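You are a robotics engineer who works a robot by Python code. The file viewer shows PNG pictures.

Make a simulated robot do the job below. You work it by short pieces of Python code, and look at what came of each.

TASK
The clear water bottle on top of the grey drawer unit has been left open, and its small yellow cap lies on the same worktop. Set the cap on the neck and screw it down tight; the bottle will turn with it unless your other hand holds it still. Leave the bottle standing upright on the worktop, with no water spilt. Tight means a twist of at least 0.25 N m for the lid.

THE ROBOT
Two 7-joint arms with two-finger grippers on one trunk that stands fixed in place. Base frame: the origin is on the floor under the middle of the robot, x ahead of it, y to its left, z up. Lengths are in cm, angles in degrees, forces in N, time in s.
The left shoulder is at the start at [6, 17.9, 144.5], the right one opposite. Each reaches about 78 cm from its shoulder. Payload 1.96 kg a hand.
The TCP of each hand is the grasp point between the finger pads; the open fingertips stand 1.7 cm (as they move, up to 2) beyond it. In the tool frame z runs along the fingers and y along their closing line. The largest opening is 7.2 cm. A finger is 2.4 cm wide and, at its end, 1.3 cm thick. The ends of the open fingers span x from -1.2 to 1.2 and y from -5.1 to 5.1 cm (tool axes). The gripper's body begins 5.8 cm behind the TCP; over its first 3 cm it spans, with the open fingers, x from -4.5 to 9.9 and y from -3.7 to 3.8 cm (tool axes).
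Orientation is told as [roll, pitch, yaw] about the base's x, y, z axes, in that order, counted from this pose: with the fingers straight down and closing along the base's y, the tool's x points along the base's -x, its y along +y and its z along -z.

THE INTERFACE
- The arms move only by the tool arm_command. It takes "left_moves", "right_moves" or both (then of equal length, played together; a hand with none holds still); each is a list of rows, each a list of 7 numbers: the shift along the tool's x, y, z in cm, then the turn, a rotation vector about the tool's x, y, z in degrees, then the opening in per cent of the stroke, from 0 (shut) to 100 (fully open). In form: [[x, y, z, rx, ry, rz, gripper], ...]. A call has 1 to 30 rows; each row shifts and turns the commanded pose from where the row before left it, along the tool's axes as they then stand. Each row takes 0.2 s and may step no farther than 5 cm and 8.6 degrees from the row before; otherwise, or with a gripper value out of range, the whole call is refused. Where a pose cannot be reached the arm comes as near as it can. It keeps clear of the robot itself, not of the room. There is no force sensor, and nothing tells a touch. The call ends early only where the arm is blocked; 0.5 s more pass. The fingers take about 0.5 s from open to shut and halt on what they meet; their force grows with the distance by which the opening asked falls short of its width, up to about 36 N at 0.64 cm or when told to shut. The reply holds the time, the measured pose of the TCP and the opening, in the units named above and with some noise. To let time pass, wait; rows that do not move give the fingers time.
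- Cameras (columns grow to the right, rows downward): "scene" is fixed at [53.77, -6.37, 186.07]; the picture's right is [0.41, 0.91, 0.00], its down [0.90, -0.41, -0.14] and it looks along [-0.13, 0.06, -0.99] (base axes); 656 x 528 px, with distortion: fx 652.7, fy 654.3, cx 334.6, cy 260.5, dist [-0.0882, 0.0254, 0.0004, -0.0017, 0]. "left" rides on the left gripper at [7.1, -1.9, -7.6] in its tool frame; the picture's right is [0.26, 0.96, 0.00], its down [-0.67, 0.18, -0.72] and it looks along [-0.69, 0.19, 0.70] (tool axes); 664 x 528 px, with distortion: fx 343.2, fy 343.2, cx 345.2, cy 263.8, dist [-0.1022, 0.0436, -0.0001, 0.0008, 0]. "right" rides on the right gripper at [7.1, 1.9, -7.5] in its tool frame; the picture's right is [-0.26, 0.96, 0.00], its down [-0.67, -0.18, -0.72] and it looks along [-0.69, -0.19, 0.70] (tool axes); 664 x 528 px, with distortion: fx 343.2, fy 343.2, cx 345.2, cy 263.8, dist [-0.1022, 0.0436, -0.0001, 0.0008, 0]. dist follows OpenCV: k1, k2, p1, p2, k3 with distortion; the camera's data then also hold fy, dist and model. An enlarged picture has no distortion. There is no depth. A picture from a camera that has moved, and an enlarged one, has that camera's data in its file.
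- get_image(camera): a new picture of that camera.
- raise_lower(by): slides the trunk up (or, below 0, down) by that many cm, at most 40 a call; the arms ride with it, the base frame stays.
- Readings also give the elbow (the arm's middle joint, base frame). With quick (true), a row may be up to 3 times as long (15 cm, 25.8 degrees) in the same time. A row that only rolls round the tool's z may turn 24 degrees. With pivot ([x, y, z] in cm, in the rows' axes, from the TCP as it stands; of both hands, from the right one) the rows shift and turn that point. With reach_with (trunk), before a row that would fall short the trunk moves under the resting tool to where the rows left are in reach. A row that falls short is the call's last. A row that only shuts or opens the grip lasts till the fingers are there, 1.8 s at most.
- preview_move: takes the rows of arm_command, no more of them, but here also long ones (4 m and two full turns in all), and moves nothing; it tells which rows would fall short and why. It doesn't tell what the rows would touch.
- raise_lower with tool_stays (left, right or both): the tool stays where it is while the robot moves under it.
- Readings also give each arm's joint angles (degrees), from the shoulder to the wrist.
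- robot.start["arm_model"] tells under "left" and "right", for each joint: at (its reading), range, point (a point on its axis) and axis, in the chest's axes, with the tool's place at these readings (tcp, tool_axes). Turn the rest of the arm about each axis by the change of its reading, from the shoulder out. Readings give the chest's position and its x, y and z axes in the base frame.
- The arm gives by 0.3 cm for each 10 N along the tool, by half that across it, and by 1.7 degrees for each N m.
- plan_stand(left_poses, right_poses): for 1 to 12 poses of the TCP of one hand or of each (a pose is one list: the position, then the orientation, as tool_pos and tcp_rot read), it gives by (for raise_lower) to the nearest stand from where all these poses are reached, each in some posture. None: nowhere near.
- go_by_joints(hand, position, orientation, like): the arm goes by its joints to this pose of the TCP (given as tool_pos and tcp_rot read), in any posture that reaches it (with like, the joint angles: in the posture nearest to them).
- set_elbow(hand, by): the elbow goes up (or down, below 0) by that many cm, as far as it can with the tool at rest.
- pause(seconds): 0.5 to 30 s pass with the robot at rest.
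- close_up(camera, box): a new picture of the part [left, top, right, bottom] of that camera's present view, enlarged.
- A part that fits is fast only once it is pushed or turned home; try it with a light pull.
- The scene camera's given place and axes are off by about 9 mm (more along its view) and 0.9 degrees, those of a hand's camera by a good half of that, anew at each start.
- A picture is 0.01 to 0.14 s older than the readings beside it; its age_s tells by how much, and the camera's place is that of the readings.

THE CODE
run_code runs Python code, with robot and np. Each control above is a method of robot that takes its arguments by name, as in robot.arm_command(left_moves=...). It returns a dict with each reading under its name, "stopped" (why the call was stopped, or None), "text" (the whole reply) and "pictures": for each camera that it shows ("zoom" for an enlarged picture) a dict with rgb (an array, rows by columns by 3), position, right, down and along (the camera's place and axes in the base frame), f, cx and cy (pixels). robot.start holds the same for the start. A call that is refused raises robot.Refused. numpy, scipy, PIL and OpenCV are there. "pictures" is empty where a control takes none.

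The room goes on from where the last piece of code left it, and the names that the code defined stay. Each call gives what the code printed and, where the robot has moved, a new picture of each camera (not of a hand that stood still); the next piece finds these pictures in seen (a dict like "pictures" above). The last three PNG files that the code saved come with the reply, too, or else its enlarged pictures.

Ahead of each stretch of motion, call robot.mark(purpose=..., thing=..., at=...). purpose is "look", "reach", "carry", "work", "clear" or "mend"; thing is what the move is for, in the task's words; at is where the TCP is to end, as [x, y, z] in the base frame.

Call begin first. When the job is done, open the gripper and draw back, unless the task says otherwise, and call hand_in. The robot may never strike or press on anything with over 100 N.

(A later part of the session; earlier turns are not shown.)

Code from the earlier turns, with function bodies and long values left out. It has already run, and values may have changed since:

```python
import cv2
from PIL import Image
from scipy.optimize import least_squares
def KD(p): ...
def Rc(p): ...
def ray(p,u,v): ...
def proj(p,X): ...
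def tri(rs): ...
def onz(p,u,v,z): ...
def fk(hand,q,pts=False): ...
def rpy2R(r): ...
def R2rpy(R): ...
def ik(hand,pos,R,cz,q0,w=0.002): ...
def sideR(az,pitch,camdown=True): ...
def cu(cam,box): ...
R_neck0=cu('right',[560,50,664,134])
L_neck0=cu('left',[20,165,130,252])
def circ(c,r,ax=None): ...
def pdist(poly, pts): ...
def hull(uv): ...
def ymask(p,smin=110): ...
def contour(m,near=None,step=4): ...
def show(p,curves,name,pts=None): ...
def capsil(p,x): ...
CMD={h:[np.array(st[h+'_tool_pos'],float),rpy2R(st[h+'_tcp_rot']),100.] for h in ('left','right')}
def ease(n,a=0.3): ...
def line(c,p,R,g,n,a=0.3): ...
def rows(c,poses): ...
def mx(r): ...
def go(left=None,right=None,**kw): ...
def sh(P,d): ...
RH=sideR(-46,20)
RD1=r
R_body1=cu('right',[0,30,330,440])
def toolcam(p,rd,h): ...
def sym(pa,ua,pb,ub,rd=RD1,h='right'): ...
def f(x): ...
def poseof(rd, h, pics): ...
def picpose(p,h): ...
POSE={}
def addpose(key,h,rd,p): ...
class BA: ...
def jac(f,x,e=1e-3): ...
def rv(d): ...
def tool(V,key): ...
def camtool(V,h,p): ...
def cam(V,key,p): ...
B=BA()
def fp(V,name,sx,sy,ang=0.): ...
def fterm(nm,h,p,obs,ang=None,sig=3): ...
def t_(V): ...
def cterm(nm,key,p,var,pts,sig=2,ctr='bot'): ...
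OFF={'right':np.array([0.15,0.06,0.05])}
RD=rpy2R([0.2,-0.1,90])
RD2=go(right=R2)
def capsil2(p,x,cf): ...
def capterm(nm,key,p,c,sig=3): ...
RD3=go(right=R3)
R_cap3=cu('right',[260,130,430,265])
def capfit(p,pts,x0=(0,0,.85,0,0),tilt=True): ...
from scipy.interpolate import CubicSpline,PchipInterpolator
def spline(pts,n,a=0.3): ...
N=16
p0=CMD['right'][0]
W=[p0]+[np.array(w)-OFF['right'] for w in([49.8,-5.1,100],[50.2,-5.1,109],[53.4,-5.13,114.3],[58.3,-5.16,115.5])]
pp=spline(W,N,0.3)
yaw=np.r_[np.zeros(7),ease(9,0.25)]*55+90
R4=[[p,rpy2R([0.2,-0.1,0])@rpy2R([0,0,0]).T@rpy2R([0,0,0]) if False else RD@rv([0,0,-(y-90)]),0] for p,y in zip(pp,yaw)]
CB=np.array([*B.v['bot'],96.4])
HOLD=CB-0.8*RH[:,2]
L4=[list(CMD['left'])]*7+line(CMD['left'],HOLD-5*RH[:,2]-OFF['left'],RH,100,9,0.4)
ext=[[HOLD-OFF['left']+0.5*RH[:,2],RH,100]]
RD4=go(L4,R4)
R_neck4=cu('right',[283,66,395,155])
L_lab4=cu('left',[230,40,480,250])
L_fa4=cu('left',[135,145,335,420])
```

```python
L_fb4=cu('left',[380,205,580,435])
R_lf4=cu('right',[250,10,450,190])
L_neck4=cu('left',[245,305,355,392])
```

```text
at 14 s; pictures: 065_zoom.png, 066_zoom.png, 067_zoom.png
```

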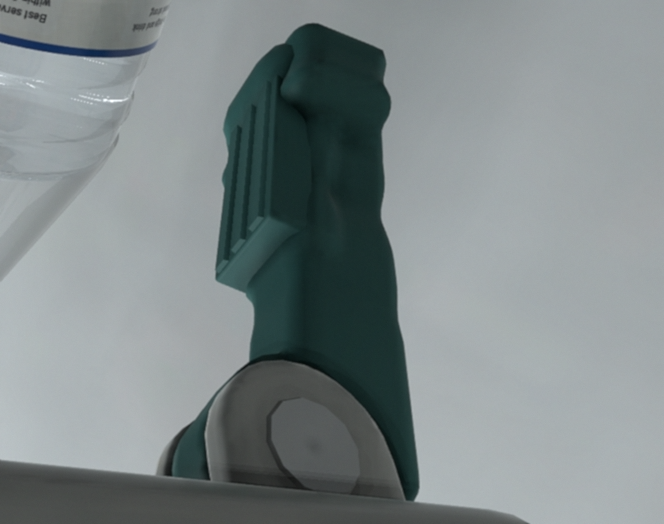

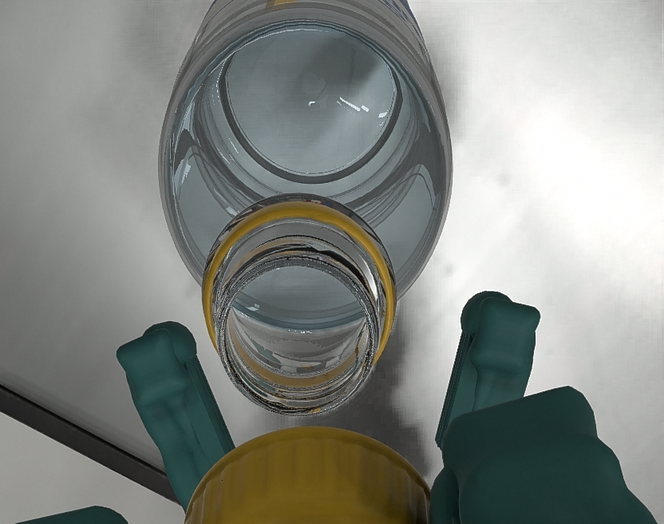

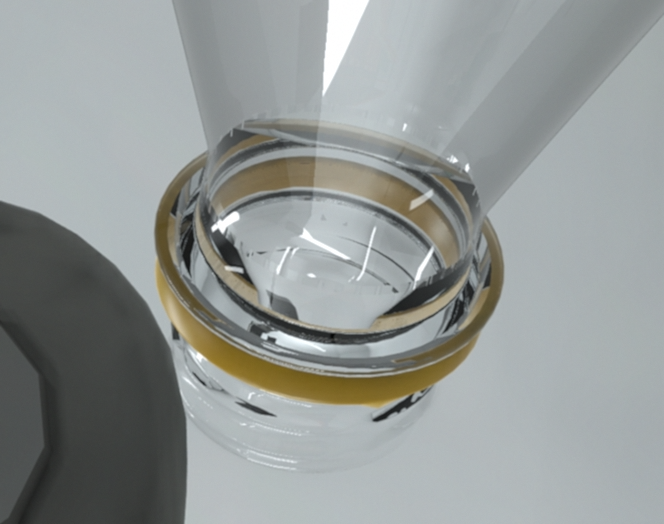

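```python
addpose('R4','right',RD4,R_neck4);addpose('L4','left',RD4,L_lab4)
for k in('R4','L4'):B.var('p'+k,np.zeros(6),[.06]*3+[.1]*3);print(POSE[k][1],R2rpy(POSE[k][2]))
fterm('lfa','left',L_fa4,[('P',1,-1,(319,434))],sig=2)
fterm('lfa2','left',L_fa4,[('A',1,-1,(344,225)),('A',-1,-1,(339,292)),('C',1,-1,(309,222))],'d72',3)
fterm('lfb','left',L_fb4,[('P',1,1,(315,446))],sig=2)
fterm('lfb2','left',L_fb4,[('A',1,1,(269,217)),('A',-1,1,(216,278)),('C',1,1,(301,230))],'d72',3)
cterm('flR4','R4',R_neck4,'fl',[(130,250),(140,190),(175,122),(240,68),(328,47),(410,66),(480,125),(517,200),(527,260)],3)
cterm('rimR4','R4',R_neck4,'rim',[(163,350),(175,405),(215,462),(270,494),(325,503),(390,490),(445,450),(478,395),(486,340)],3)
cterm('flL4','L4',L_neck4,'fl',[(155,235),(167,190),(205,153),(488,215),(504,265),(490,315),(440,358),(350,375),(260,355),(185,305)],3)
cterm('labL4','L4',L_lab4,'lab',[(113,374),(140,399),(200,428),(280,453),(360,467),(420,469),(445,462)],2)
B.var('lab2',[92.4,3.27])
cterm('lab2L4','L4',L_lab4,'lab2',[(162,53),(200,55),(280,74),(360,97),(440,121),(510,147),(548,165)],2)
edge=[(155,85),(140,180),(122,300),(540,195),(505,300),(465,420)]
B.var('rb',[3.27])
B.terms['silL4']=lambda V:pdist(hull(proj(cam(V,'L4',L_lab4),np.r_[circ([*V['bot'],90],V['rb'][0]),circ([*V['bot'],101],V['rb'][0])])),edge)/2
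B.solve();B.report()
V=B.v;t,R=tool(V,'L4');print('left',t,'bottle pt in tool',R.T@(np.array([*V['bot'],96.4])-t))
show(cam(V,'R4',R_neck4),[circ([*V['bot'],V[k][0]],V[k][1]) for k in('rim','fl')],'o1.png')
show(cam(V,'L4',L_lab4),[circ([*V['bot'],V[k][0]],V['rb'][0]) for k in('lab','lab2')],'o2.png',edge)
q=cam(V,'R4',R_lf4)
show(q,[np.array([t+R@fp(V,n,sx,sy,V['d72'][0]) for n,sx in(('A',1),('A',-1),('Bf',-1),('Bf',1))]) for sy in(1,-1)]+[circ([*V['bot'],z],V['rb'][0]) for z in (96.4,100.3)],'o3.png')
```

```text
[ 57.963  -5.187 115.767] [ -0.203   0.174 143.933]
[54.606 -1.337 98.332] [ -0.8   -69.856 -45.13 ]
cleft [-0.048 -0.074 -0.031 -0.173  0.05  -0.186] +- [0.058 0.032 0.097 0.109 0.117 0.112]
cright [-0.878 -0.041  0.513  0.198 -0.184  0.197] +- [0.051 0.033 0.102 0.11  0.152 0.157]
cS [-0.169  0.143 -0.327 -0.692 -0.182  0.295] +- [0.338 0.37  0.613 0.235 0.211 0.528]
pR0 [ 0.004 -0.032 -0.028 -0.053  0.006 -0.02 ] +- [0.055 0.058 0.058 0.095 0.094 0.097]
pL0 [ 0.028  0.009  0.016  0.007 -0.049  0.038] +- [0.057 0.053 0.055 0.09  0.093 0.093]
pR1 [-0.017  0.002 -0.011  0.009 -0.046  0.04 ] +- [0.039 0.037 0.038 0.092 0.094 0.101]
pL1 [ 0.043  0.034 -0.032  0.013  0.045  0.018] +- [0.05  0.05  0.05  0.096 0.098 0.093]
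A [ 0.773  2.392 -1.888] +- [0.014 0.02  0.111]
Bf [0.791 2.732 1.015] +- [0.03  0.024 0.11 ]
C [ 0.787  2.845 -1.919] +- [0.033 0.027 0.115]
P [ 0.925  2.526 -4.875] +- [0.04  0.03  0.107]
d72 [9.947] +- [0.216]
bot [58.28  -5.149] +- [0.039 0.044]
rim [108.2    1.27] +- [0.1   0.008]
fl [106.597   1.648] +- [0.1   0.009]
lab [98.121  3.257] +- [0.088 0.026]
cap [49.987 -5.046 88.304  1.528  1.342] +- [0.045 0.052 0.138 0.008 0.075]
pR2 [-0.066  0.039  0.002  0.016  0.018  0.001] +- [0.041 0.046 0.052 0.1   0.1   0.1  ]
cf [0.118] +- [0.06]
pR4 [ 0.029 -0.024  0.011 -0.007 -0.017 -0.   ] +- [0.043 0.042 0.049 0.098 0.098 0.1  ]
pL4 [-0.025 -0.03   0.044  0.042 -0.049 -0.01 ] +- [0.046 0.043 0.045 0.093 0.096 0.099]
lab2 [93.313  3.237] +- [0.086 0.084]
rb [3.215] +- [0.023]
{'fa': 0.7, 'fb': 0.6, 'fp': 0.6, 'f0': 0.7, 'fL': 0.5, 'rimR0': 0.5, 'rimL0': 0.7, 'rimL1': 0.5, 'flR0': 0.4, 'flL0': 0.3, 'flL1': 0.7, 'flR1': 1.2, 'labR0': 0.8, 'labL1': 1.1, 'labR1': 1.0, 'rimS': 0.5, 'capL0': 0.6, 'capR1': 0.5, 'capS': 0.3, 'capR2': 0.5, 'lfa': 0.8, 'lfa2': 0.5, 'lfb': 0.6, 'lfb2': 0.9, 'flR4': 0.4, 'rimR4': 0.5, 'flL4': 0.7, 'labL4': 0.3, 'lab2L4': 0.3, 'silL4': 0.4}
left [54.582 -1.367 98.376] bottle pt in tool [0.034 0.03  5.646]
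at 14 s; pictures: o1.png, o2.png, o3.png
```

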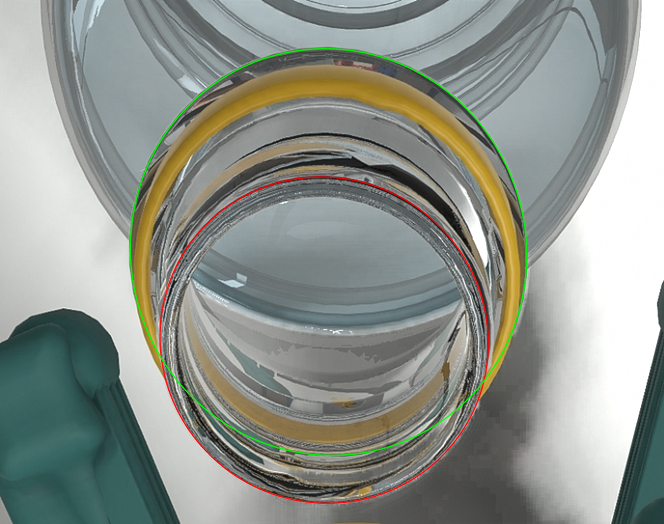

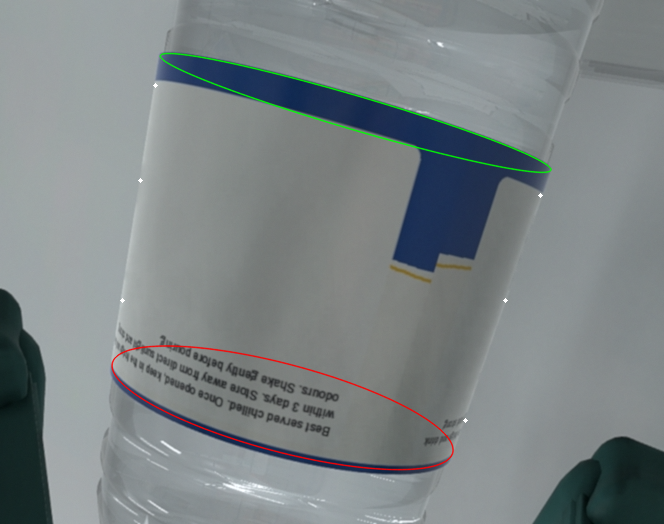

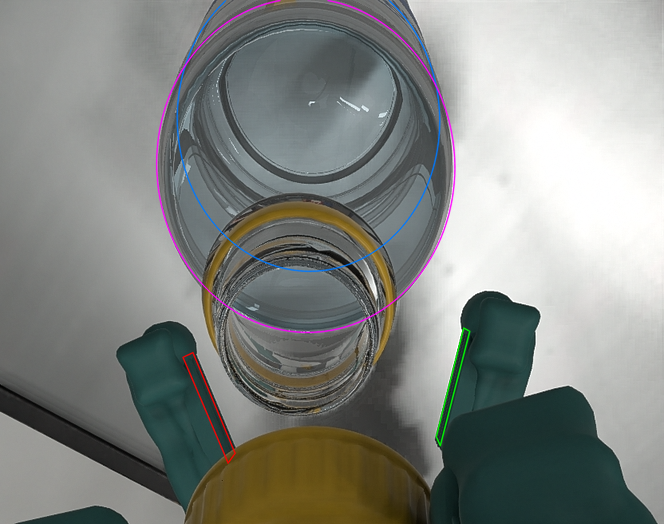

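```python
qR=np.array(RD4['right_joint angles']);qL=np.array(RD4['left_joint angles'])
def fkb(h,rd):
    p,R=fk(h,np.array(rd[h+'_joint angles']));A=np.array(rd['chest axes']).T
    return A@p+np.array(rd['chest position']),R2rpy(A@R)
for rd in (RD1,RD2,RD3,RD4):print(fkb('right',rd),rd['right_tool_pos'])
for z in (115.7,113,111,109.3):
    for cz in (140.3,141.5,143):
        print(z,cz,*[np.round(v,1) for v in ik('right',[58.28,-5.15,z],rpy2R([0,0,185]),cz,qR)])
L5=line(CMD['left'],CMD['left'][0]+R@np.array([0,0.03,4.9]),RH,100,6,0.45)
L5+=[[L5[-1][0],RH,g] for g in (90,83)]
OFF['right']=np.array([0.1,-0.03,0.1])
RS=RD@rv([0,0,-95])
R5=line(CMD['right'],np.array([58.28,-5.15,113.2])-OFF['right'],RS,0,7,0.3);R5+=R5[-1:]
print(mx(rows(CMD['left'],L5)),mx(rows(CMD['right'],R5)))
print(robot.preview_move(left_moves=rows(CMD['left'],L5),right_moves=rows(CMD['right'],R5))['text'])
```

```text
(array([ 48.774,  -4.484, 104.173]), array([-0.319,  0.084, 89.996])) [49.05, -4.55, 104.03]
(array([49.85 , -5.139, 92.588]), array([ 0.019,  0.156, 90.07 ])) [50.09, -5.19, 92.49]
(array([49.757, -5.126, 89.517]), array([-0.05 ,  0.111, 90.022])) [49.99, -5.2, 89.33]
(array([ 57.761,  -5.081, 115.728]), array([ -0.336,   0.202, 144.053])) [57.94, -5.17, 115.66]
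115.7 140.3 [ -13.3   63.7    0.4   60.8   -0.4   55.  -171.2] 0.2
115.7 141.5 [ -13.    65.8    1.1   59.1   -1.2   55.  -170.9] 0.1
115.7 143 [  -8.7   68.6    9.4   57.4  -10.7   54.8 -166.6] 0.0
113 140.3 [  -8.7   68.6    9.4   57.4  -10.7   54.8 -166.6] 0.0
113 141.5 [  -8.8   70.4    9.3   56.4  -10.8   54.  -166.6] 0.0
113 143 [  -9.    72.8    9.1   54.8  -10.8   53.2 -166.7] 0.0
111 140.3 [  -8.9   71.7    9.2   55.6  -10.8   53.6 -166.7] 0.0
111 141.5 [  -9.1   73.6    9.1   54.2  -10.8   53.  -166.7] 0.0
111 143 [  -9.3   76.2    8.8   52.2  -10.8   52.3 -166.9] 0.0
109.3 140.3 [  -9.2   74.4    9.    53.6  -10.8   52.7 -166.8] 0.0
109.3 141.5 [  -9.3   76.5    8.8   52.   -10.8   52.3 -166.9] 0.0
109.3 143 [  -9.6   79.3    8.6   49.6  -10.7   51.8 -167.1] 0.0
(8, np.float64(1.19), np.float64(0.0)) (8, np.float64(0.43), np.float64(7.23))
every row is in reach
at 14 s; pictures: scene
```

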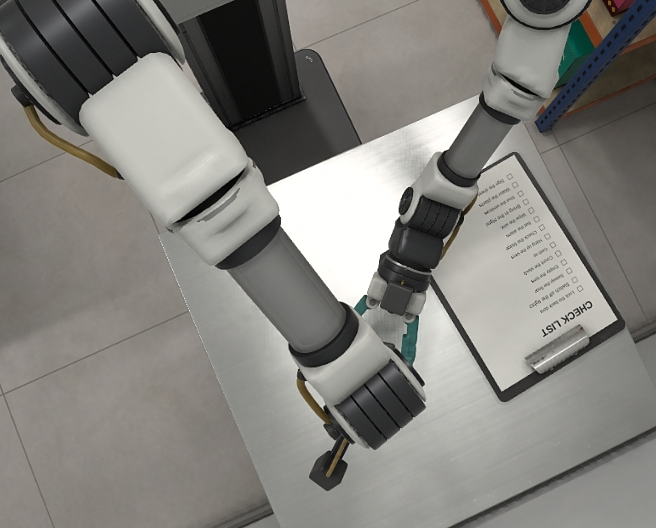

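```python
robot.mark(purpose='reach',thing='water bottle (hold it still)',at=[float(v) for v in L5[-1][0].round(1)])
RS=RD@rv([0,0,-90])
R5=line(CMD['right'],np.array([58.28,-5.15,113.0])-OFF['right'],RS,0,7,0.3);R5+=R5[-1:]
RD5=go(L5,R5)
```

```text
t: 16.4
left_tool_pos: [57.8, -4.51, 96.71]
left_tcp_rot: [0.8, -69.8, -46.6]
left_grip_width: 6.34
left_joint angles: [13.2, 113.6, 43.2, 54.7, -78.4, -31.0, -4.6]
left_elbow: [29.75, 20.92, 127.64]
right_tool_pos: [57.97, -5.03, 113.03]
right_tcp_rot: [-0.4, 0.1, 179.1]
right_grip_width: 3.19
right_joint angles: [-8.5, 66.7, 9.4, 60.9, -10.5, 52.9, -160.4]
right_elbow: [31.57, -13.52, 148.03]
left joints allow a turn about the tool's z of: [200.0, -10.0]
right joints allow a turn about the tool's z of: [350.0, -20.0]
trunk travel left (down, up): [-95.0, 4.0]
chest position: [0.35, 0.02, 140.34]
chest axes: [[1.0, 0.0, -0.0025], [0.0, 1.0, -0.0002], [0.0025, 0.0002, 1.0]]
stopped None
left meas-cmd [-0.045  0.154  0.195] [ 0.335 -0.061  0.151]
right meas-cmd [-0.21  0.09  0.13] [ 0.298 -0.302 -0.901]
at 16 s; pictures: scene, right, left
```

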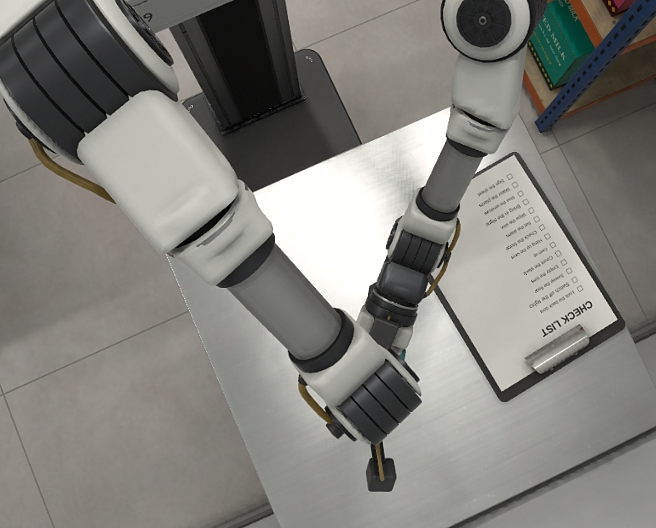

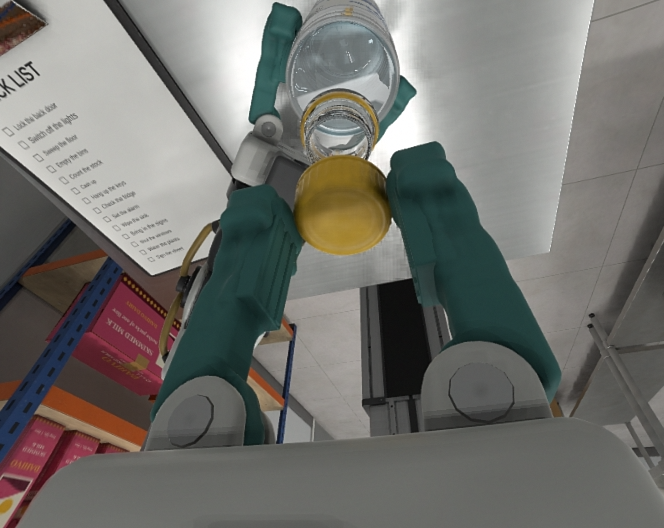

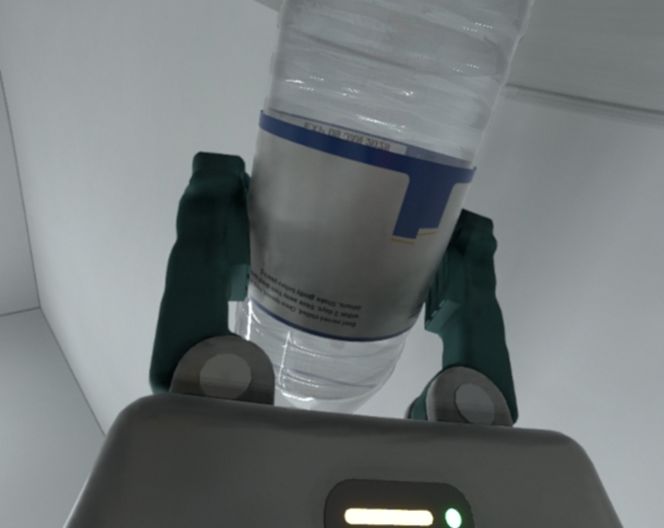

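```python
P5=dict(seen)
R_neck5=cu('right',[283,80,395,169])
R_cap5=cu('right',[260,130,430,265])
L_lab5=cu('left',[220,90,510,360])
```

```text
at 16 s; pictures: 072_zoom.png, 073_zoom.png, 074_zoom.png
```

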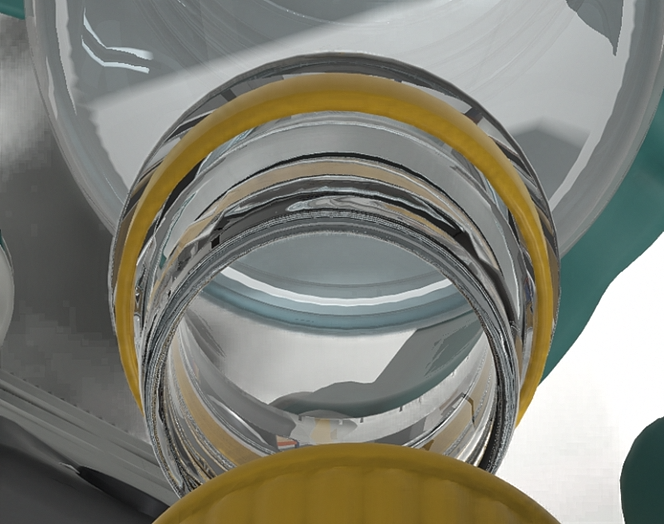

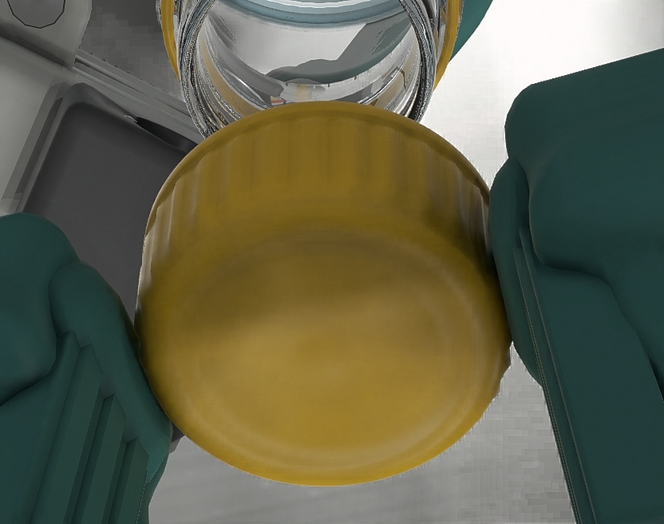

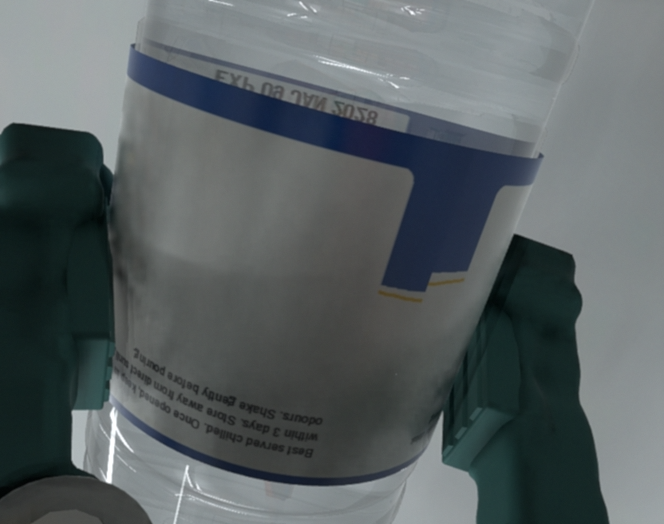

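```python
V=B.v
cpts=[(143,240),(157,195),(190,152),(240,119),(290,104),(330,101),(380,108),(430,131),(470,166),(488,195),(136,320),(509,365),(495,398),(460,438),(410,469),(360,484),(320,486),(270,480),(220,462),(185,436)]
xc,sil,e=capfit(R_cap5,cpts);print('cap',xc,e)
xc0,sil0,e=capfit(R_cap5,cpts,tilt=False);print('cap level',xc0,e)
show(R_cap5,[sil,sil0],'o1.png',cpts)
fl5=[(108,280),(116,225),(145,162),(200,101),(265,64),(335,51),(400,62),(470,101),(525,165),(553,230),(561,290)]
rim5=[(145,390),(153,440),(178,495),(518,385),(513,430),(497,472),(330,209),(250,229),(420,232)]
def neckfit(p,fl,rim,Rt,fixz=None):
    V=B.v;q=camtool(V,'right',p);dz=V['rim'][0]-V['fl'][0]
    def cs(x): return circ(x+Rt.T@np.array([0,0,-dz]),V['fl'][1],Rt.T),circ(x,V['rim'][1],Rt.T)
    def f(x):
        a,b=cs(x);o=[pdist(proj(q,a),fl)]
        if len(rim):o.append(pdist(proj(q,b),rim))
        if fixz is not None:o.append([(x[2]-fixz)*60])
        return np.concatenate(o)
    s=least_squares(f,[0,0,fixz or 4.8],jac=lambda x:jac(f,x),loss='soft_l1');return s.x,[proj(q,c) for c in cs(s.x)],np.std(s.fun)
addpose('R5','right',RD5,R_neck5);_,t5,R5_=POSE['R5'];print('pose',t5,R2rpy(R5_))
xn,cv_,e=neckfit(R_neck5,fl5,rim5,R5_);print('neck tool',xn,e,'base',t5+R5_@xn)
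xn2,_,e=neckfit(R_neck5,fl5,rim5,R5_,t5[2]-V['rim'][0]);print('neck tool fixz',xn2,e,'base',t5+R5_@xn2)
show(R_neck5,cv_,'o2.png',fl5+rim5)
addpose('L5','left',RD5,L_lab5);V['pL5']=np.zeros(6)
show(cam(V,'L5',L_lab5),[circ([*V['bot'],V[k][0]],V['rb'][0]+.02) for k in('lab','lab2')],'o3.png');del V['pL5']
```

```text
cap [-0.162  0.032  1.156  1.369  2.241] 0.7602902761367105
cap level [-0.157  0.009  1.196  0.     0.   ] 1.4203362148777536
pose [ 57.956  -5.144 113.052] [ -0.331   0.177 179.079]
neck tool [ 0.28  -0.063  5.211] 2.250356931293692 base [ 58.253  -5.055 107.843]
neck tool fixz [ 0.3   -0.059  5.157] 4.547274402867803 base [ 58.273  -5.06  107.897]
at 16 s; pictures: o1.png, o2.png, o3.png
```

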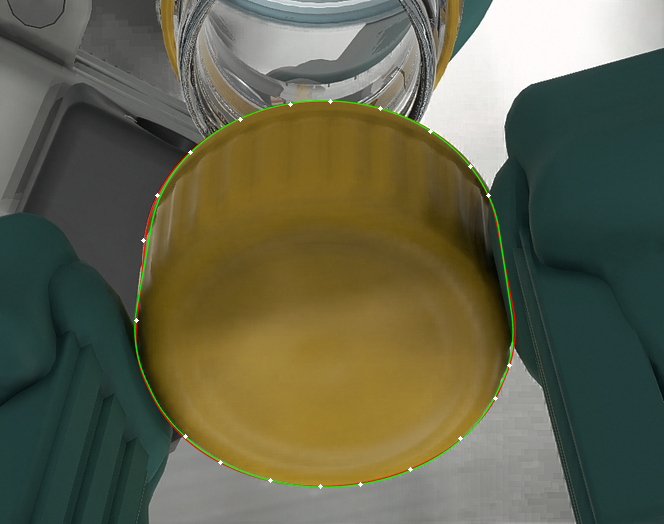

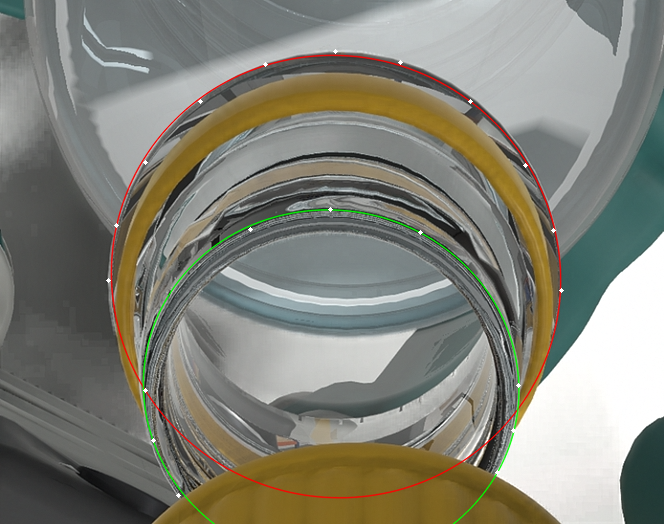

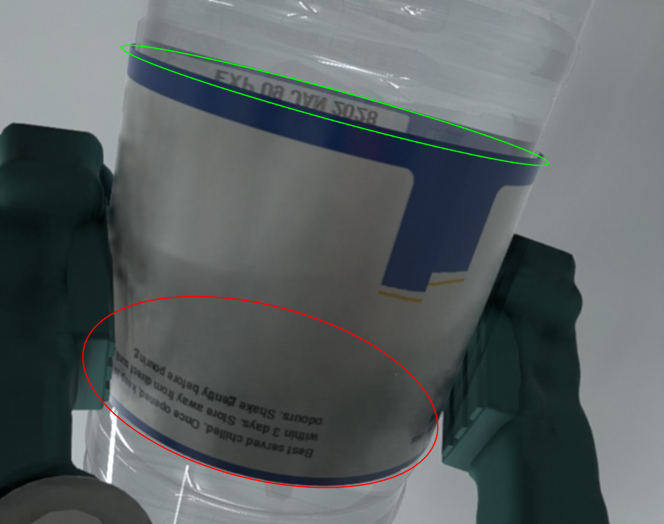

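```python
addpose('R3','right',RD3,R_cap3)
for k in('R5','L5','R3'):B.var('p'+k,np.zeros(6),[.06]*3+[.1]*3)
B.var('bot2',B.v['bot'],[.3,.3]);B.var('bot2L',B.v['bot'],[.3,.3]);B.var('ch',[0,0,0,0,0],[.15,.15,.03,1.5,1.5])
cterm('flR5','R5',R_neck5,'fl',fl5,2,'bot2');cterm('rimR5','R5',R_neck5,'rim',rim5[:6],3,'bot2')
cterm('labL5','L5',L_lab5,'lab',[(117,405),(150,430),(200,457),(260,475),(330,482),(390,474),(410,461)],2,'bot2L')
cterm('lab2L5','L5',L_lab5,'lab2',[(133,45),(160,62),(230,88),(320,115),(410,135),(500,155),(543,155)],2.5,'bot2L')
B.terms['silL5']=lambda V:pdist(hull(proj(cam(V,'L5',L_lab5),np.r_[circ([*V['bot2L'],90],V['rb'][0]),circ([*V['bot2L'],101],V['rb'][0])])),[(127,80),(119,130),(532,187),(517,228)])/2
def capinhand(V):
    t,R=tool(V,'R3');return R.T@(V['cap'][:3]-t)+V['ch'][:3]
def heldsil(V,p):
    r,h,cf=V['cap'][3],V['cap'][4],V['cf'][0]
    P=np.r_[circ([0,0,0],r-1.5*cf),circ([0,0,.35*cf],r-.45*cf),circ([0,0,1.5*cf],r),circ([0,0,h],r)]
    return hull(proj(camtool(V,'right',p),P@rv([*V['ch'][3:],0]).T+capinhand(V)))
B.terms['held']=lambda V:pdist(heldsil(V,R_cap5),cpts)/2
B.solve();B.report();V=B.v
t,R=tool(V,'R5');print('tool',t,'cap in hand',capinhand(V),'rim in tool',R.T@(np.array([*V['bot2'],V['rim'][0]])-t))
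show(cam(V,'R5',R_neck5),[circ([*V['bot2'],V[k][0]],V[k][1]) for k in('fl','rim')],'o2.png',fl5)
show(R_cap5,[heldsil(V,R_cap5)],'o1.png',cpts)
```

```text
cleft [-0.059 -0.073 -0.034 -0.163  0.103 -0.196] +- [0.057 0.031 0.093 0.106 0.116 0.11 ]
cright [-0.88  -0.046  0.512  0.173 -0.186  0.184] +- [0.05  0.032 0.099 0.107 0.149 0.155]
cS [-0.167  0.143 -0.255 -0.692 -0.171  0.297] +- [0.334 0.37  0.604 0.234 0.209 0.528]
pR0 [ 0.004 -0.034 -0.045 -0.074  0.013 -0.021] +- [0.055 0.059 0.061 0.098 0.094 0.097]
pL0 [ 0.035  0.003  0.003  0.006 -0.059  0.044] +- [0.058 0.053 0.054 0.09  0.094 0.093]
pR1 [-0.021  0.002 -0.025  0.014 -0.027  0.037] +- [0.039 0.037 0.036 0.091 0.092 0.1  ]
pL1 [ 0.035  0.037 -0.036  0.008  0.071  0.017] +- [0.049 0.05  0.05  0.096 0.103 0.093]
A [ 0.772  2.391 -1.891] +- [0.014 0.019 0.108]
Bf [0.788 2.732 1.015] +- [0.03  0.023 0.108]
C [ 0.785  2.844 -1.92 ] +- [0.033 0.027 0.112]
P [ 0.925  2.524 -4.877] +- [0.04  0.029 0.104]
d72 [9.942] +- [0.215]
bot [58.275 -5.148] +- [0.038 0.043]
rim [108.182   1.263] +- [0.097 0.007]
fl [106.568   1.641] +- [0.096 0.007]
lab [98.118  3.256] +- [0.084 0.025]
cap [49.968 -5.045 88.302  1.53   1.319] +- [0.045 0.05  0.121 0.007 0.054]
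pR2 [-0.082  0.042 -0.004  0.016  0.021  0.001] +- [0.041 0.044 0.044 0.1   0.1   0.1  ]
cf [0.12] +- [0.045]
pR4 [ 0.025 -0.016 -0.03  -0.002 -0.012 -0.   ] +- [0.042 0.041 0.049 0.098 0.098 0.1  ]
pL4 [-0.015 -0.04   0.041  0.046 -0.053 -0.009] +- [0.044 0.042 0.036 0.093 0.096 0.099]
lab2 [93.306  3.218] +- [0.077 0.053]
rb [3.199] +- [0.019]
pR5 [-0.001 -0.004  0.196 -0.008 -0.011  0.001] +- [0.059 0.059 0.064 0.098 0.1   0.1  ]
pL5 [-0.006  0.003  0.005  0.013 -0.011 -0.   ] +- [0.059 0.059 0.04  0.097 0.098 0.1  ]
pR3 [ 0.01   0.002 -0.017 -0.    -0.    -0.   ] +- [0.057 0.056 0.046 0.1   0.1   0.1  ]
bot2 [58.299 -5.079] +- [0.071 0.062]
bot2L [58.433 -5.22 ] +- [0.075 0.079]
ch [ 0.013  0.064 -0.004  1.298  1.129] +- [0.072 0.068 0.029 0.976 1.14 ]
{'fa': 0.7, 'fb': 0.6, 'fp': 0.6, 'f0': 0.7, 'fL': 0.5, 'rimR0': 0.5, 'rimL0': 0.8, 'rimL1': 0.4, 'flR0': 0.4, 'flL0': 0.3, 'flL1': 0.8, 'flR1': 1.1, 'labR0': 0.8, 'labL1': 1.0, 'labR1': 0.9, 'rimS': 0.4, 'capL0': 0.6, 'capR1': 0.5, 'capS': 0.3, 'capR2': 0.6, 'lfa': 0.8, 'lfa2': 0.5, 'lfb': 0.5, 'lfb2': 0.9, 'flR4': 0.4, 'rimR4': 0.4, 'flL4': 0.7, 'labL4': 0.4, 'lab2L4': 0.4, 'silL4': 0.6, 'flR5': 1.2, 'rimR5': 0.7, 'labL5': 0.8, 'lab2L5': 0.6, 'silL5': 0.6, 'held': 0.4}
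tool [ 57.955  -5.148 113.248] cap in hand [-0.15   0.032  1.166] rim in tool [ 0.327 -0.046  5.068]
at 16 s; pictures: o2.png, o1.png
```

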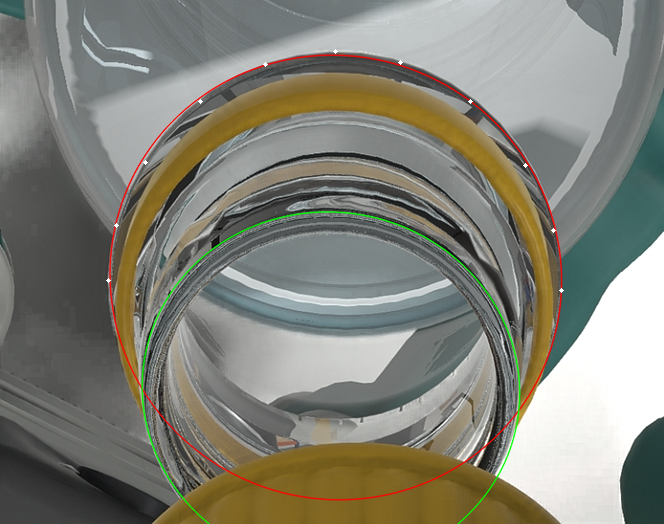

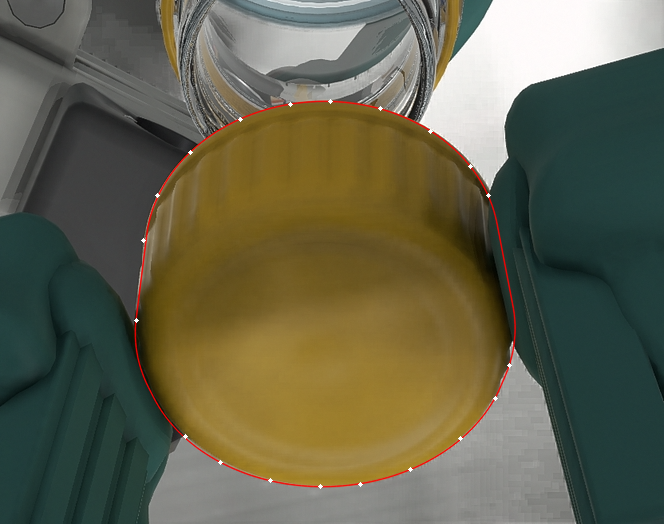

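```python
d=R@np.array([0.48,-0.07,2.05])
RS2=rv([-0.25,0.2,0])@RS
R6=line(CMD['right'],CMD['right'][0]+d,RS2,0,4,0.5)
robot.mark(purpose='carry',thing='yellow cap onto the bottle neck',at=[58.45,-5.1,110.0])
RD6=go(right=R6)
P6=None
```

```text
t: 17.6
left_tool_pos: [57.79, -4.51, 96.71]
left_tcp_rot: [1.0, -69.9, -46.8]
left_grip_width: 6.31
left_joint angles: [13.2, 113.6, 43.2, 54.8, -78.2, -30.9, -4.8]
left_elbow: [29.75, 20.92, 127.64]
right_tool_pos: [58.47, -5.07, 111.06]
right_tcp_rot: [0.1, -0.2, 179.0]
right_grip_width: 3.19
right_joint angles: [-9.1, 71.1, 9.2, 56.3, -11.0, 53.4, -160.4]
right_elbow: [32.24, -13.16, 146.16]
right joints allow a turn about the tool's z of: [350.0, -10.0]
trunk travel left (down, up): [-95.0, 4.0]
chest position: [0.35, 0.02, 140.34]
chest axes: [[1.0, 0.0, -0.0025], [0.0, 1.0, -0.0002], [0.0025, 0.0002, 1.0]]
stopped None
left meas-cmd [-0.055  0.154  0.195] [ 0.309 -0.179  0.139]
right meas-cmd [-0.198 -0.024  0.208] [ 0.048 -0.2   -0.999]
at 18 s; pictures: scene, right
```

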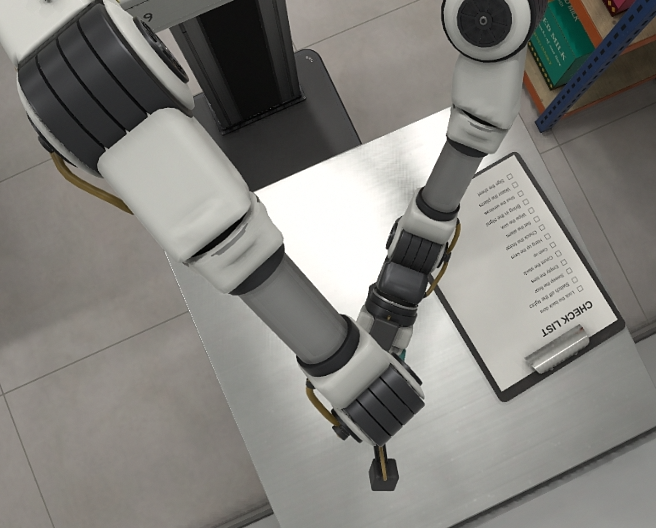

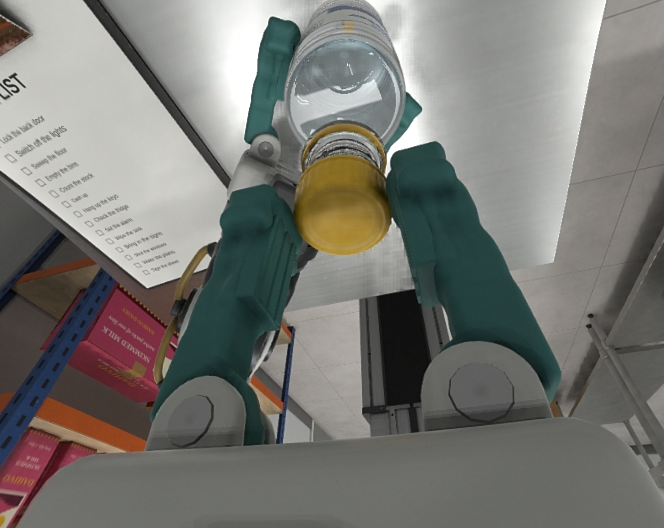

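```python
P6=dict(seen)
R_neck6=cu('right',[288,112,400,201])
addpose('R6','right',RD6,R_neck6);print(POSE['R6'][1],picpose(R_neck6,'right')[0],picpose(R_neck5,'right')[0],R2rpy(POSE['R6'][2]))
q=camtool(V,'right',R_neck6);c=capinhand(V)
Rt=POSE['R6'][2]
show(q,[circ(c+[0,0,V['cap'][4]+.55+1.61],V['fl'][1]),circ(c+[0,0,V['cap'][4]+.55],V['rim'][1]),heldsil(V,R_neck6)],'o1.png')
Image.fromarray(cv2.resize(R_neck6['rgb'],None,fx=2,fy=2,interpolation=cv2.INTER_CUBIC)).save('o2.png')
```

```text
[ 58.442  -5.134 111.103] [ 58.424  -5.177 111.132] [ 57.946  -5.22  113.067] [  0.148  -0.132 179.021]
at 18 s; pictures: o1.png, o2.png
```

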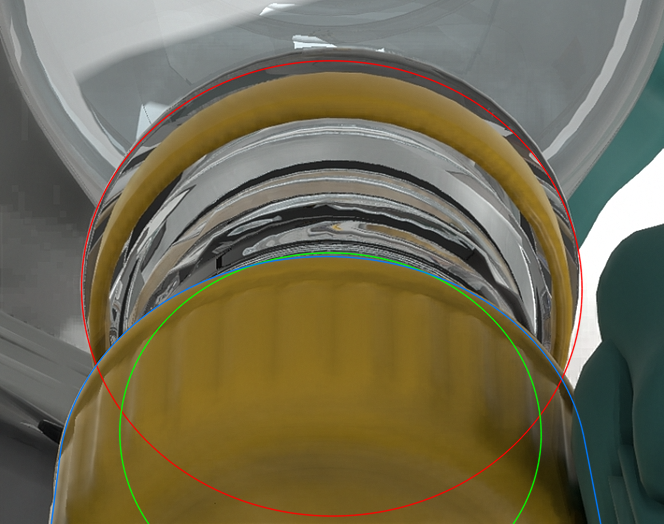

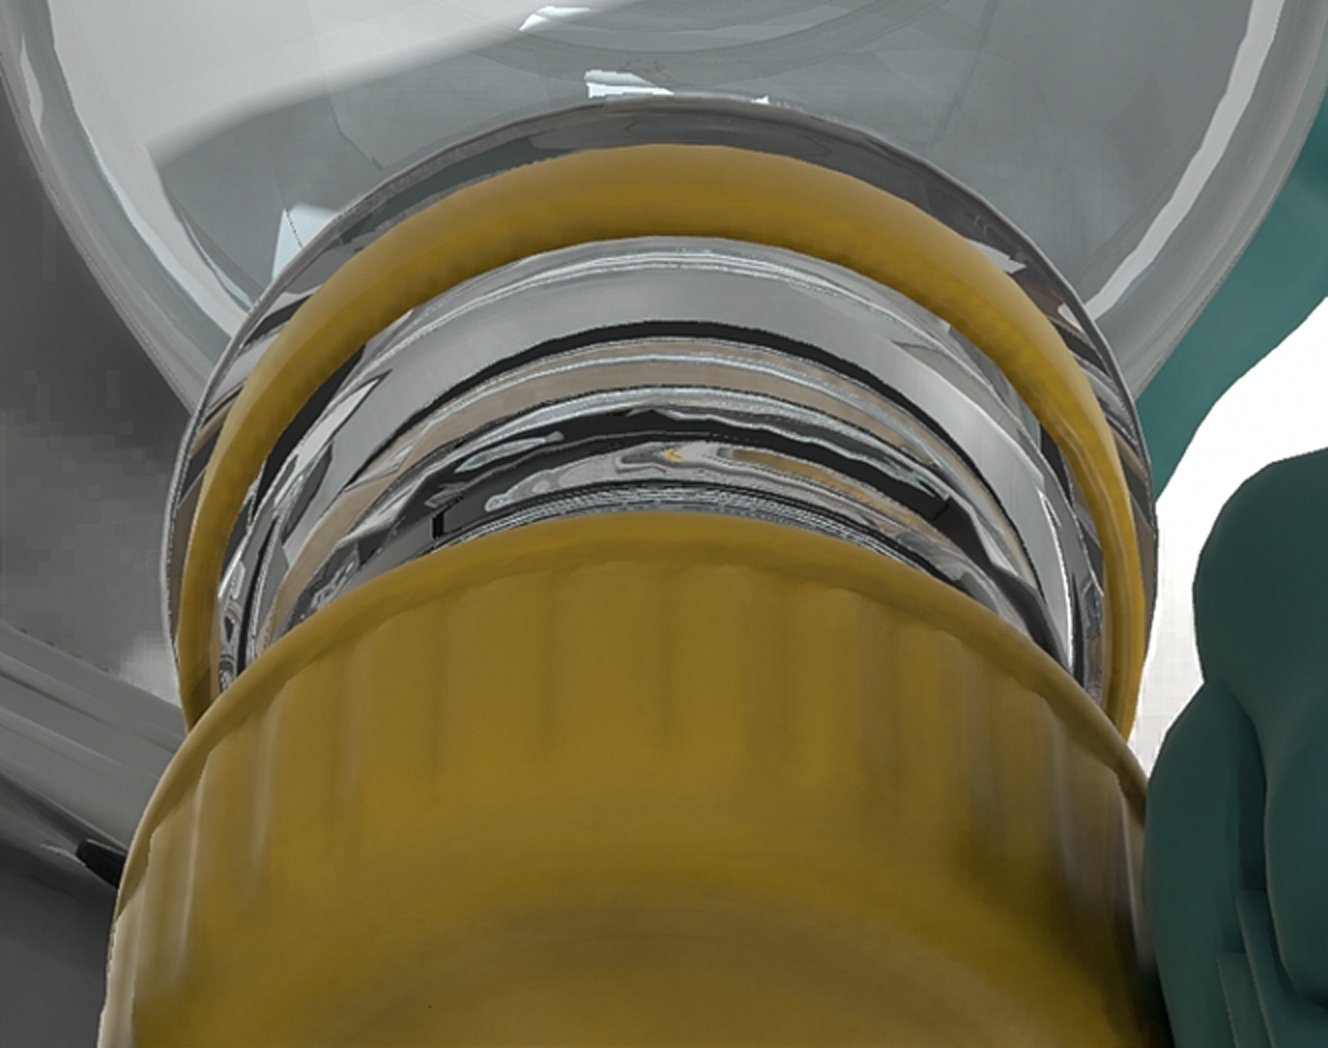

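```python
fl6=(np.array([(162,590),(175,470),(225,350),(330,225),(480,135),(660,97),(820,118),(960,190),(1080,310),(1140,430),(1157,540),(1145,680)])-.5)/2
B.var('pR6',np.zeros(6),[.06]*3+[.1]*3);B.var('ft',[.1],[.08])
def flsil(V,q,ctr): return hull(proj(q,np.r_[circ([*V[ctr],V['fl'][0]+V['ft'][0]/2],V['fl'][1]),circ([*V[ctr],V['fl'][0]-V['ft'][0]/2],V['fl'][1])]))
def flterm(nm,key,p,pts,sig,ctr='bot'): B.terms[nm]=lambda V:pdist(flsil(V,cam(V,key,p),ctr),pts)/sig
flterm('flR6','R6',R_neck6,fl6,2,'bot2');flterm('flR5','R5',R_neck5,fl5,2,'bot2')
flterm('flR4','R4',R_neck4,[(130,250),(140,190),(175,122),(240,68),(328,47),(410,66),(480,125),(517,200),(527,260)],2)
flterm('flL4','L4',L_neck4,[(155,235),(167,190),(205,153),(488,215),(504,265),(490,315),(440,358),(350,375),(260,355),(185,305)],3)
flterm('flR0','R0',R_neck0,[(178,325),(185,290),(215,240),(270,190),(330,162),(370,156),(405,168),(190,365),(215,382)],3)
flterm('flL0','L0',L_neck0,[(197,165),(215,151),(250,145),(300,155),(350,180),(395,220),(418,260),(410,290)],3)
flterm('flR1','R1',R_body1,[(0,375),(40,380),(80,395),(108,418),(110,435)],3)
cterm('rimR6','R6',R_neck6,'rim',[(330,241),(270,249),(400,252)],3,'bot2')
B.solve();V=B.v
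for k in('cright','rim','fl','ft','cap','bot','bot2','pR4','pR5','pR6','ch'):print(k,V[k],B.sd[k])
print({k:round(float(np.sqrt(np.mean(np.ravel(f(V))**2))),1) for k,f in B.terms.items() if 'R' in k})
t,R=tool(V,'R6');c=capinhand(V);print('tool',t,'cap in hand',c,'cap bottom',c[2]+V['cap'][4],'rim in tool',R.T@(np.array([*V['bot2'],V['rim'][0]])-t))
show(R_neck6,[flsil(V,cam(V,'R6',R_neck6),'bot2')],'o2.png',fl6)
```

```text
cright [-0.884 -0.045  0.462  0.161 -0.185  0.217] [0.049 0.032 0.098 0.107 0.146 0.155]
rim [108.218   1.262] [0.095 0.007]
fl [106.636   1.624] [0.097 0.007]
ft [0.142] [0.036]
cap [49.968 -5.043 88.347  1.53   1.323] [0.045 0.05  0.12  0.007 0.054]
bot [58.291 -5.153] [0.038 0.043]
bot2 [58.327 -5.138] [0.057 0.051]
pR4 [ 0.031 -0.005 -0.08   0.006 -0.013  0.   ] [0.042 0.041 0.053 0.098 0.098 0.1  ]
pR5 [ 0.005 -0.054  0.131 -0.018 -0.012  0.001] [0.044 0.049 0.057 0.098 0.099 0.1  ]
pR6 [-0.007  0.053  0.116 -0.008 -0.008 -0.   ] [0.044 0.049 0.056 0.099 0.099 0.1  ]
ch [ 0.011  0.063 -0.005  1.287  1.148] [0.072 0.068 0.029 0.979 1.141]
{'rimR0': 0.5, 'flR0': 0.6, 'flR1': 0.9, 'labR0': 0.8, 'labR1': 0.8, 'capR1': 0.5, 'capR2': 0.6, 'flR4': 0.5, 'rimR4': 0.5, 'flR5': 1.0, 'rimR5': 0.9, 'flR6': 0.8, 'rimR6': 0.2}
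tool [ 58.435  -5.081 111.219] cap in hand [-0.154  0.03   1.115] cap bottom 2.437828593256327 rim in tool [-0.101  0.051  3.001]
at 18 s; pictures: o2.png
```

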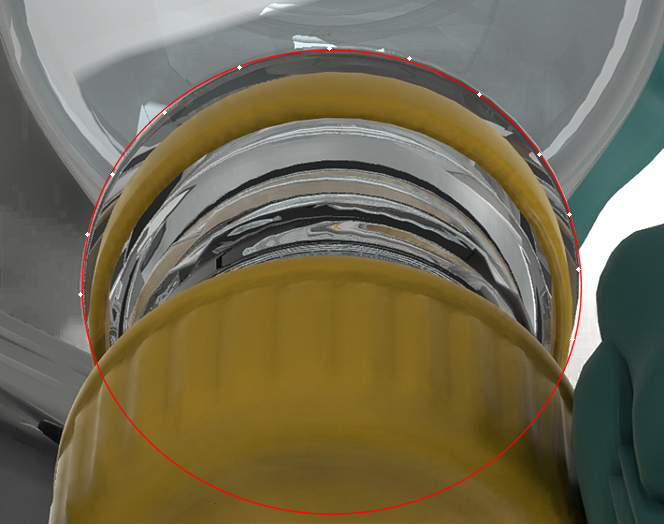

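```python
d=R@np.array([0.05,0.02,0])+np.array([0,0,-1.4])
R7=line(CMD['right'],CMD['right'][0]+d,RS2,0,4,0.5)
RD7=go(right=R7)
R_neck7=cu('right',[275,125,412,262])
print(picpose(R_neck7,'right')[0])
```

```text
t: 18.9
left_tool_pos: [57.76, -4.54, 96.7]
left_tcp_rot: [1.1, -70.0, -47.1]
left_grip_width: 6.31
left_joint angles: [12.9, 113.8, 43.1, 54.1, -78.6, -31.2, -4.2]
left_elbow: [29.76, 20.95, 127.14]
right_tool_pos: [58.43, -5.21, 110.06]
right_tcp_rot: [0.2, -0.1, 179.0]
right_grip_width: 3.19
right_joint angles: [-9.3, 73.5, 9.1, 53.9, -11.2, 53.5, -160.4]
right_elbow: [32.36, -12.78, 145.22]
right joints allow a turn about the tool's z of: [350.0, -20.0]
trunk travel left (down, up): [-95.0, 4.0]
chest position: [0.23, -0.03, 140.46]
chest axes: [[1.0, -0.0001, -0.0014], [0.0001, 1.0, 0.0002], [0.0014, -0.0002, 1.0]]
stopped None
left meas-cmd [-0.085  0.124  0.185] [ 0.259 -0.273 -0.066]
right meas-cmd [-0.288 -0.143  0.608] [-0.053 -0.3   -0.999]
[ 58.418  -5.223 110.146]
at 19 s; pictures: scene, right, 079_zoom.png
```

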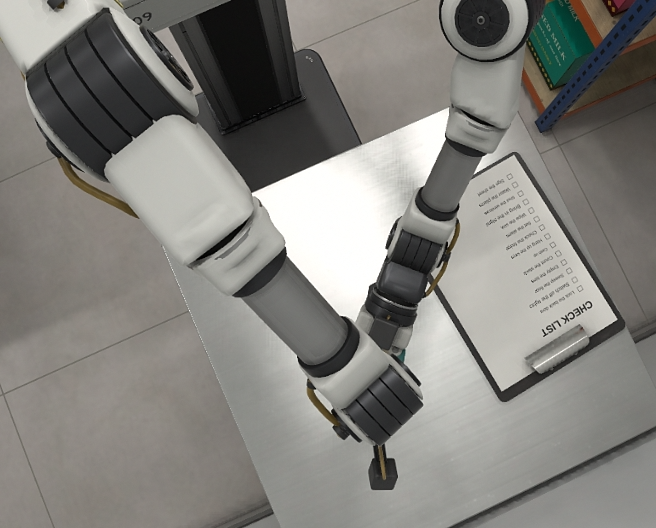

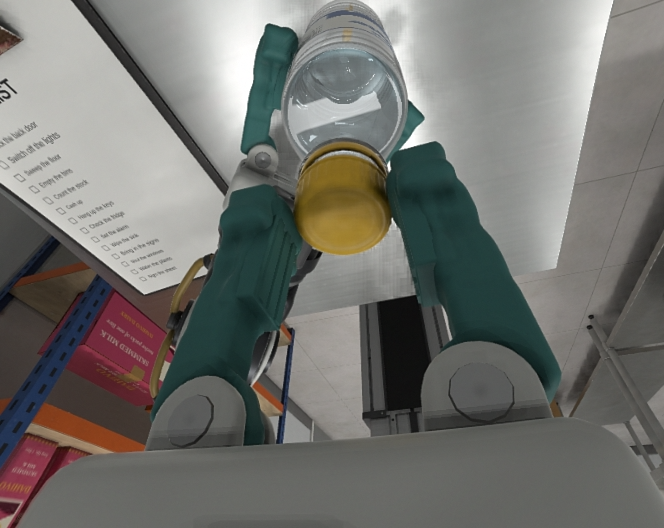

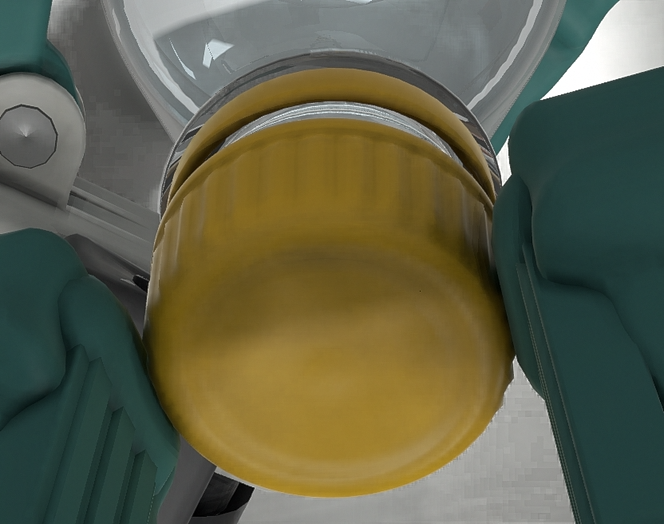

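```python
PIV=[-0.13,0.03,1.8]
for rw in ([[0,0,0,0,0,15,0]]*3,[[0,0,0.02,0,0,15,0]]*3,[[0.03,0.02,0.02,0,0,15,0]]*3):
    for kw in ({},{'pivot':PIV}):
        try: print(rw[0],kw,robot.preview_move(right_moves=rw,**kw)['text'])
        except Exception as e: print(rw[0],kw,'ERR',e)
print(robot.preview_move(right_moves=[[0,0,0,0,0,15,0]]*23)['text'])
L_lab7=cu('left',[220,90,510,360])
```

```text
[0, 0, 0, 0, 0, 15, 0] {} every row is in reach
[0, 0, 0, 0, 0, 15, 0] {'pivot': [-0.13, 0.03, 1.8]} every row is in reach
[0, 0, 0.02, 0, 0, 15, 0] {} every row is in reach
[0, 0, 0.02, 0, 0, 15, 0] {'pivot': [-0.13, 0.03, 1.8]} every row is in reach
[0.03, 0.02, 0.02, 0, 0, 15, 0] {} every row is in reach
[0.03, 0.02, 0.02, 0, 0, 15, 0] {'pivot': [-0.13, 0.03, 1.8]} every row is in reach
every row is in reach
at 19 s; pictures: scene, 088_zoom.png
```

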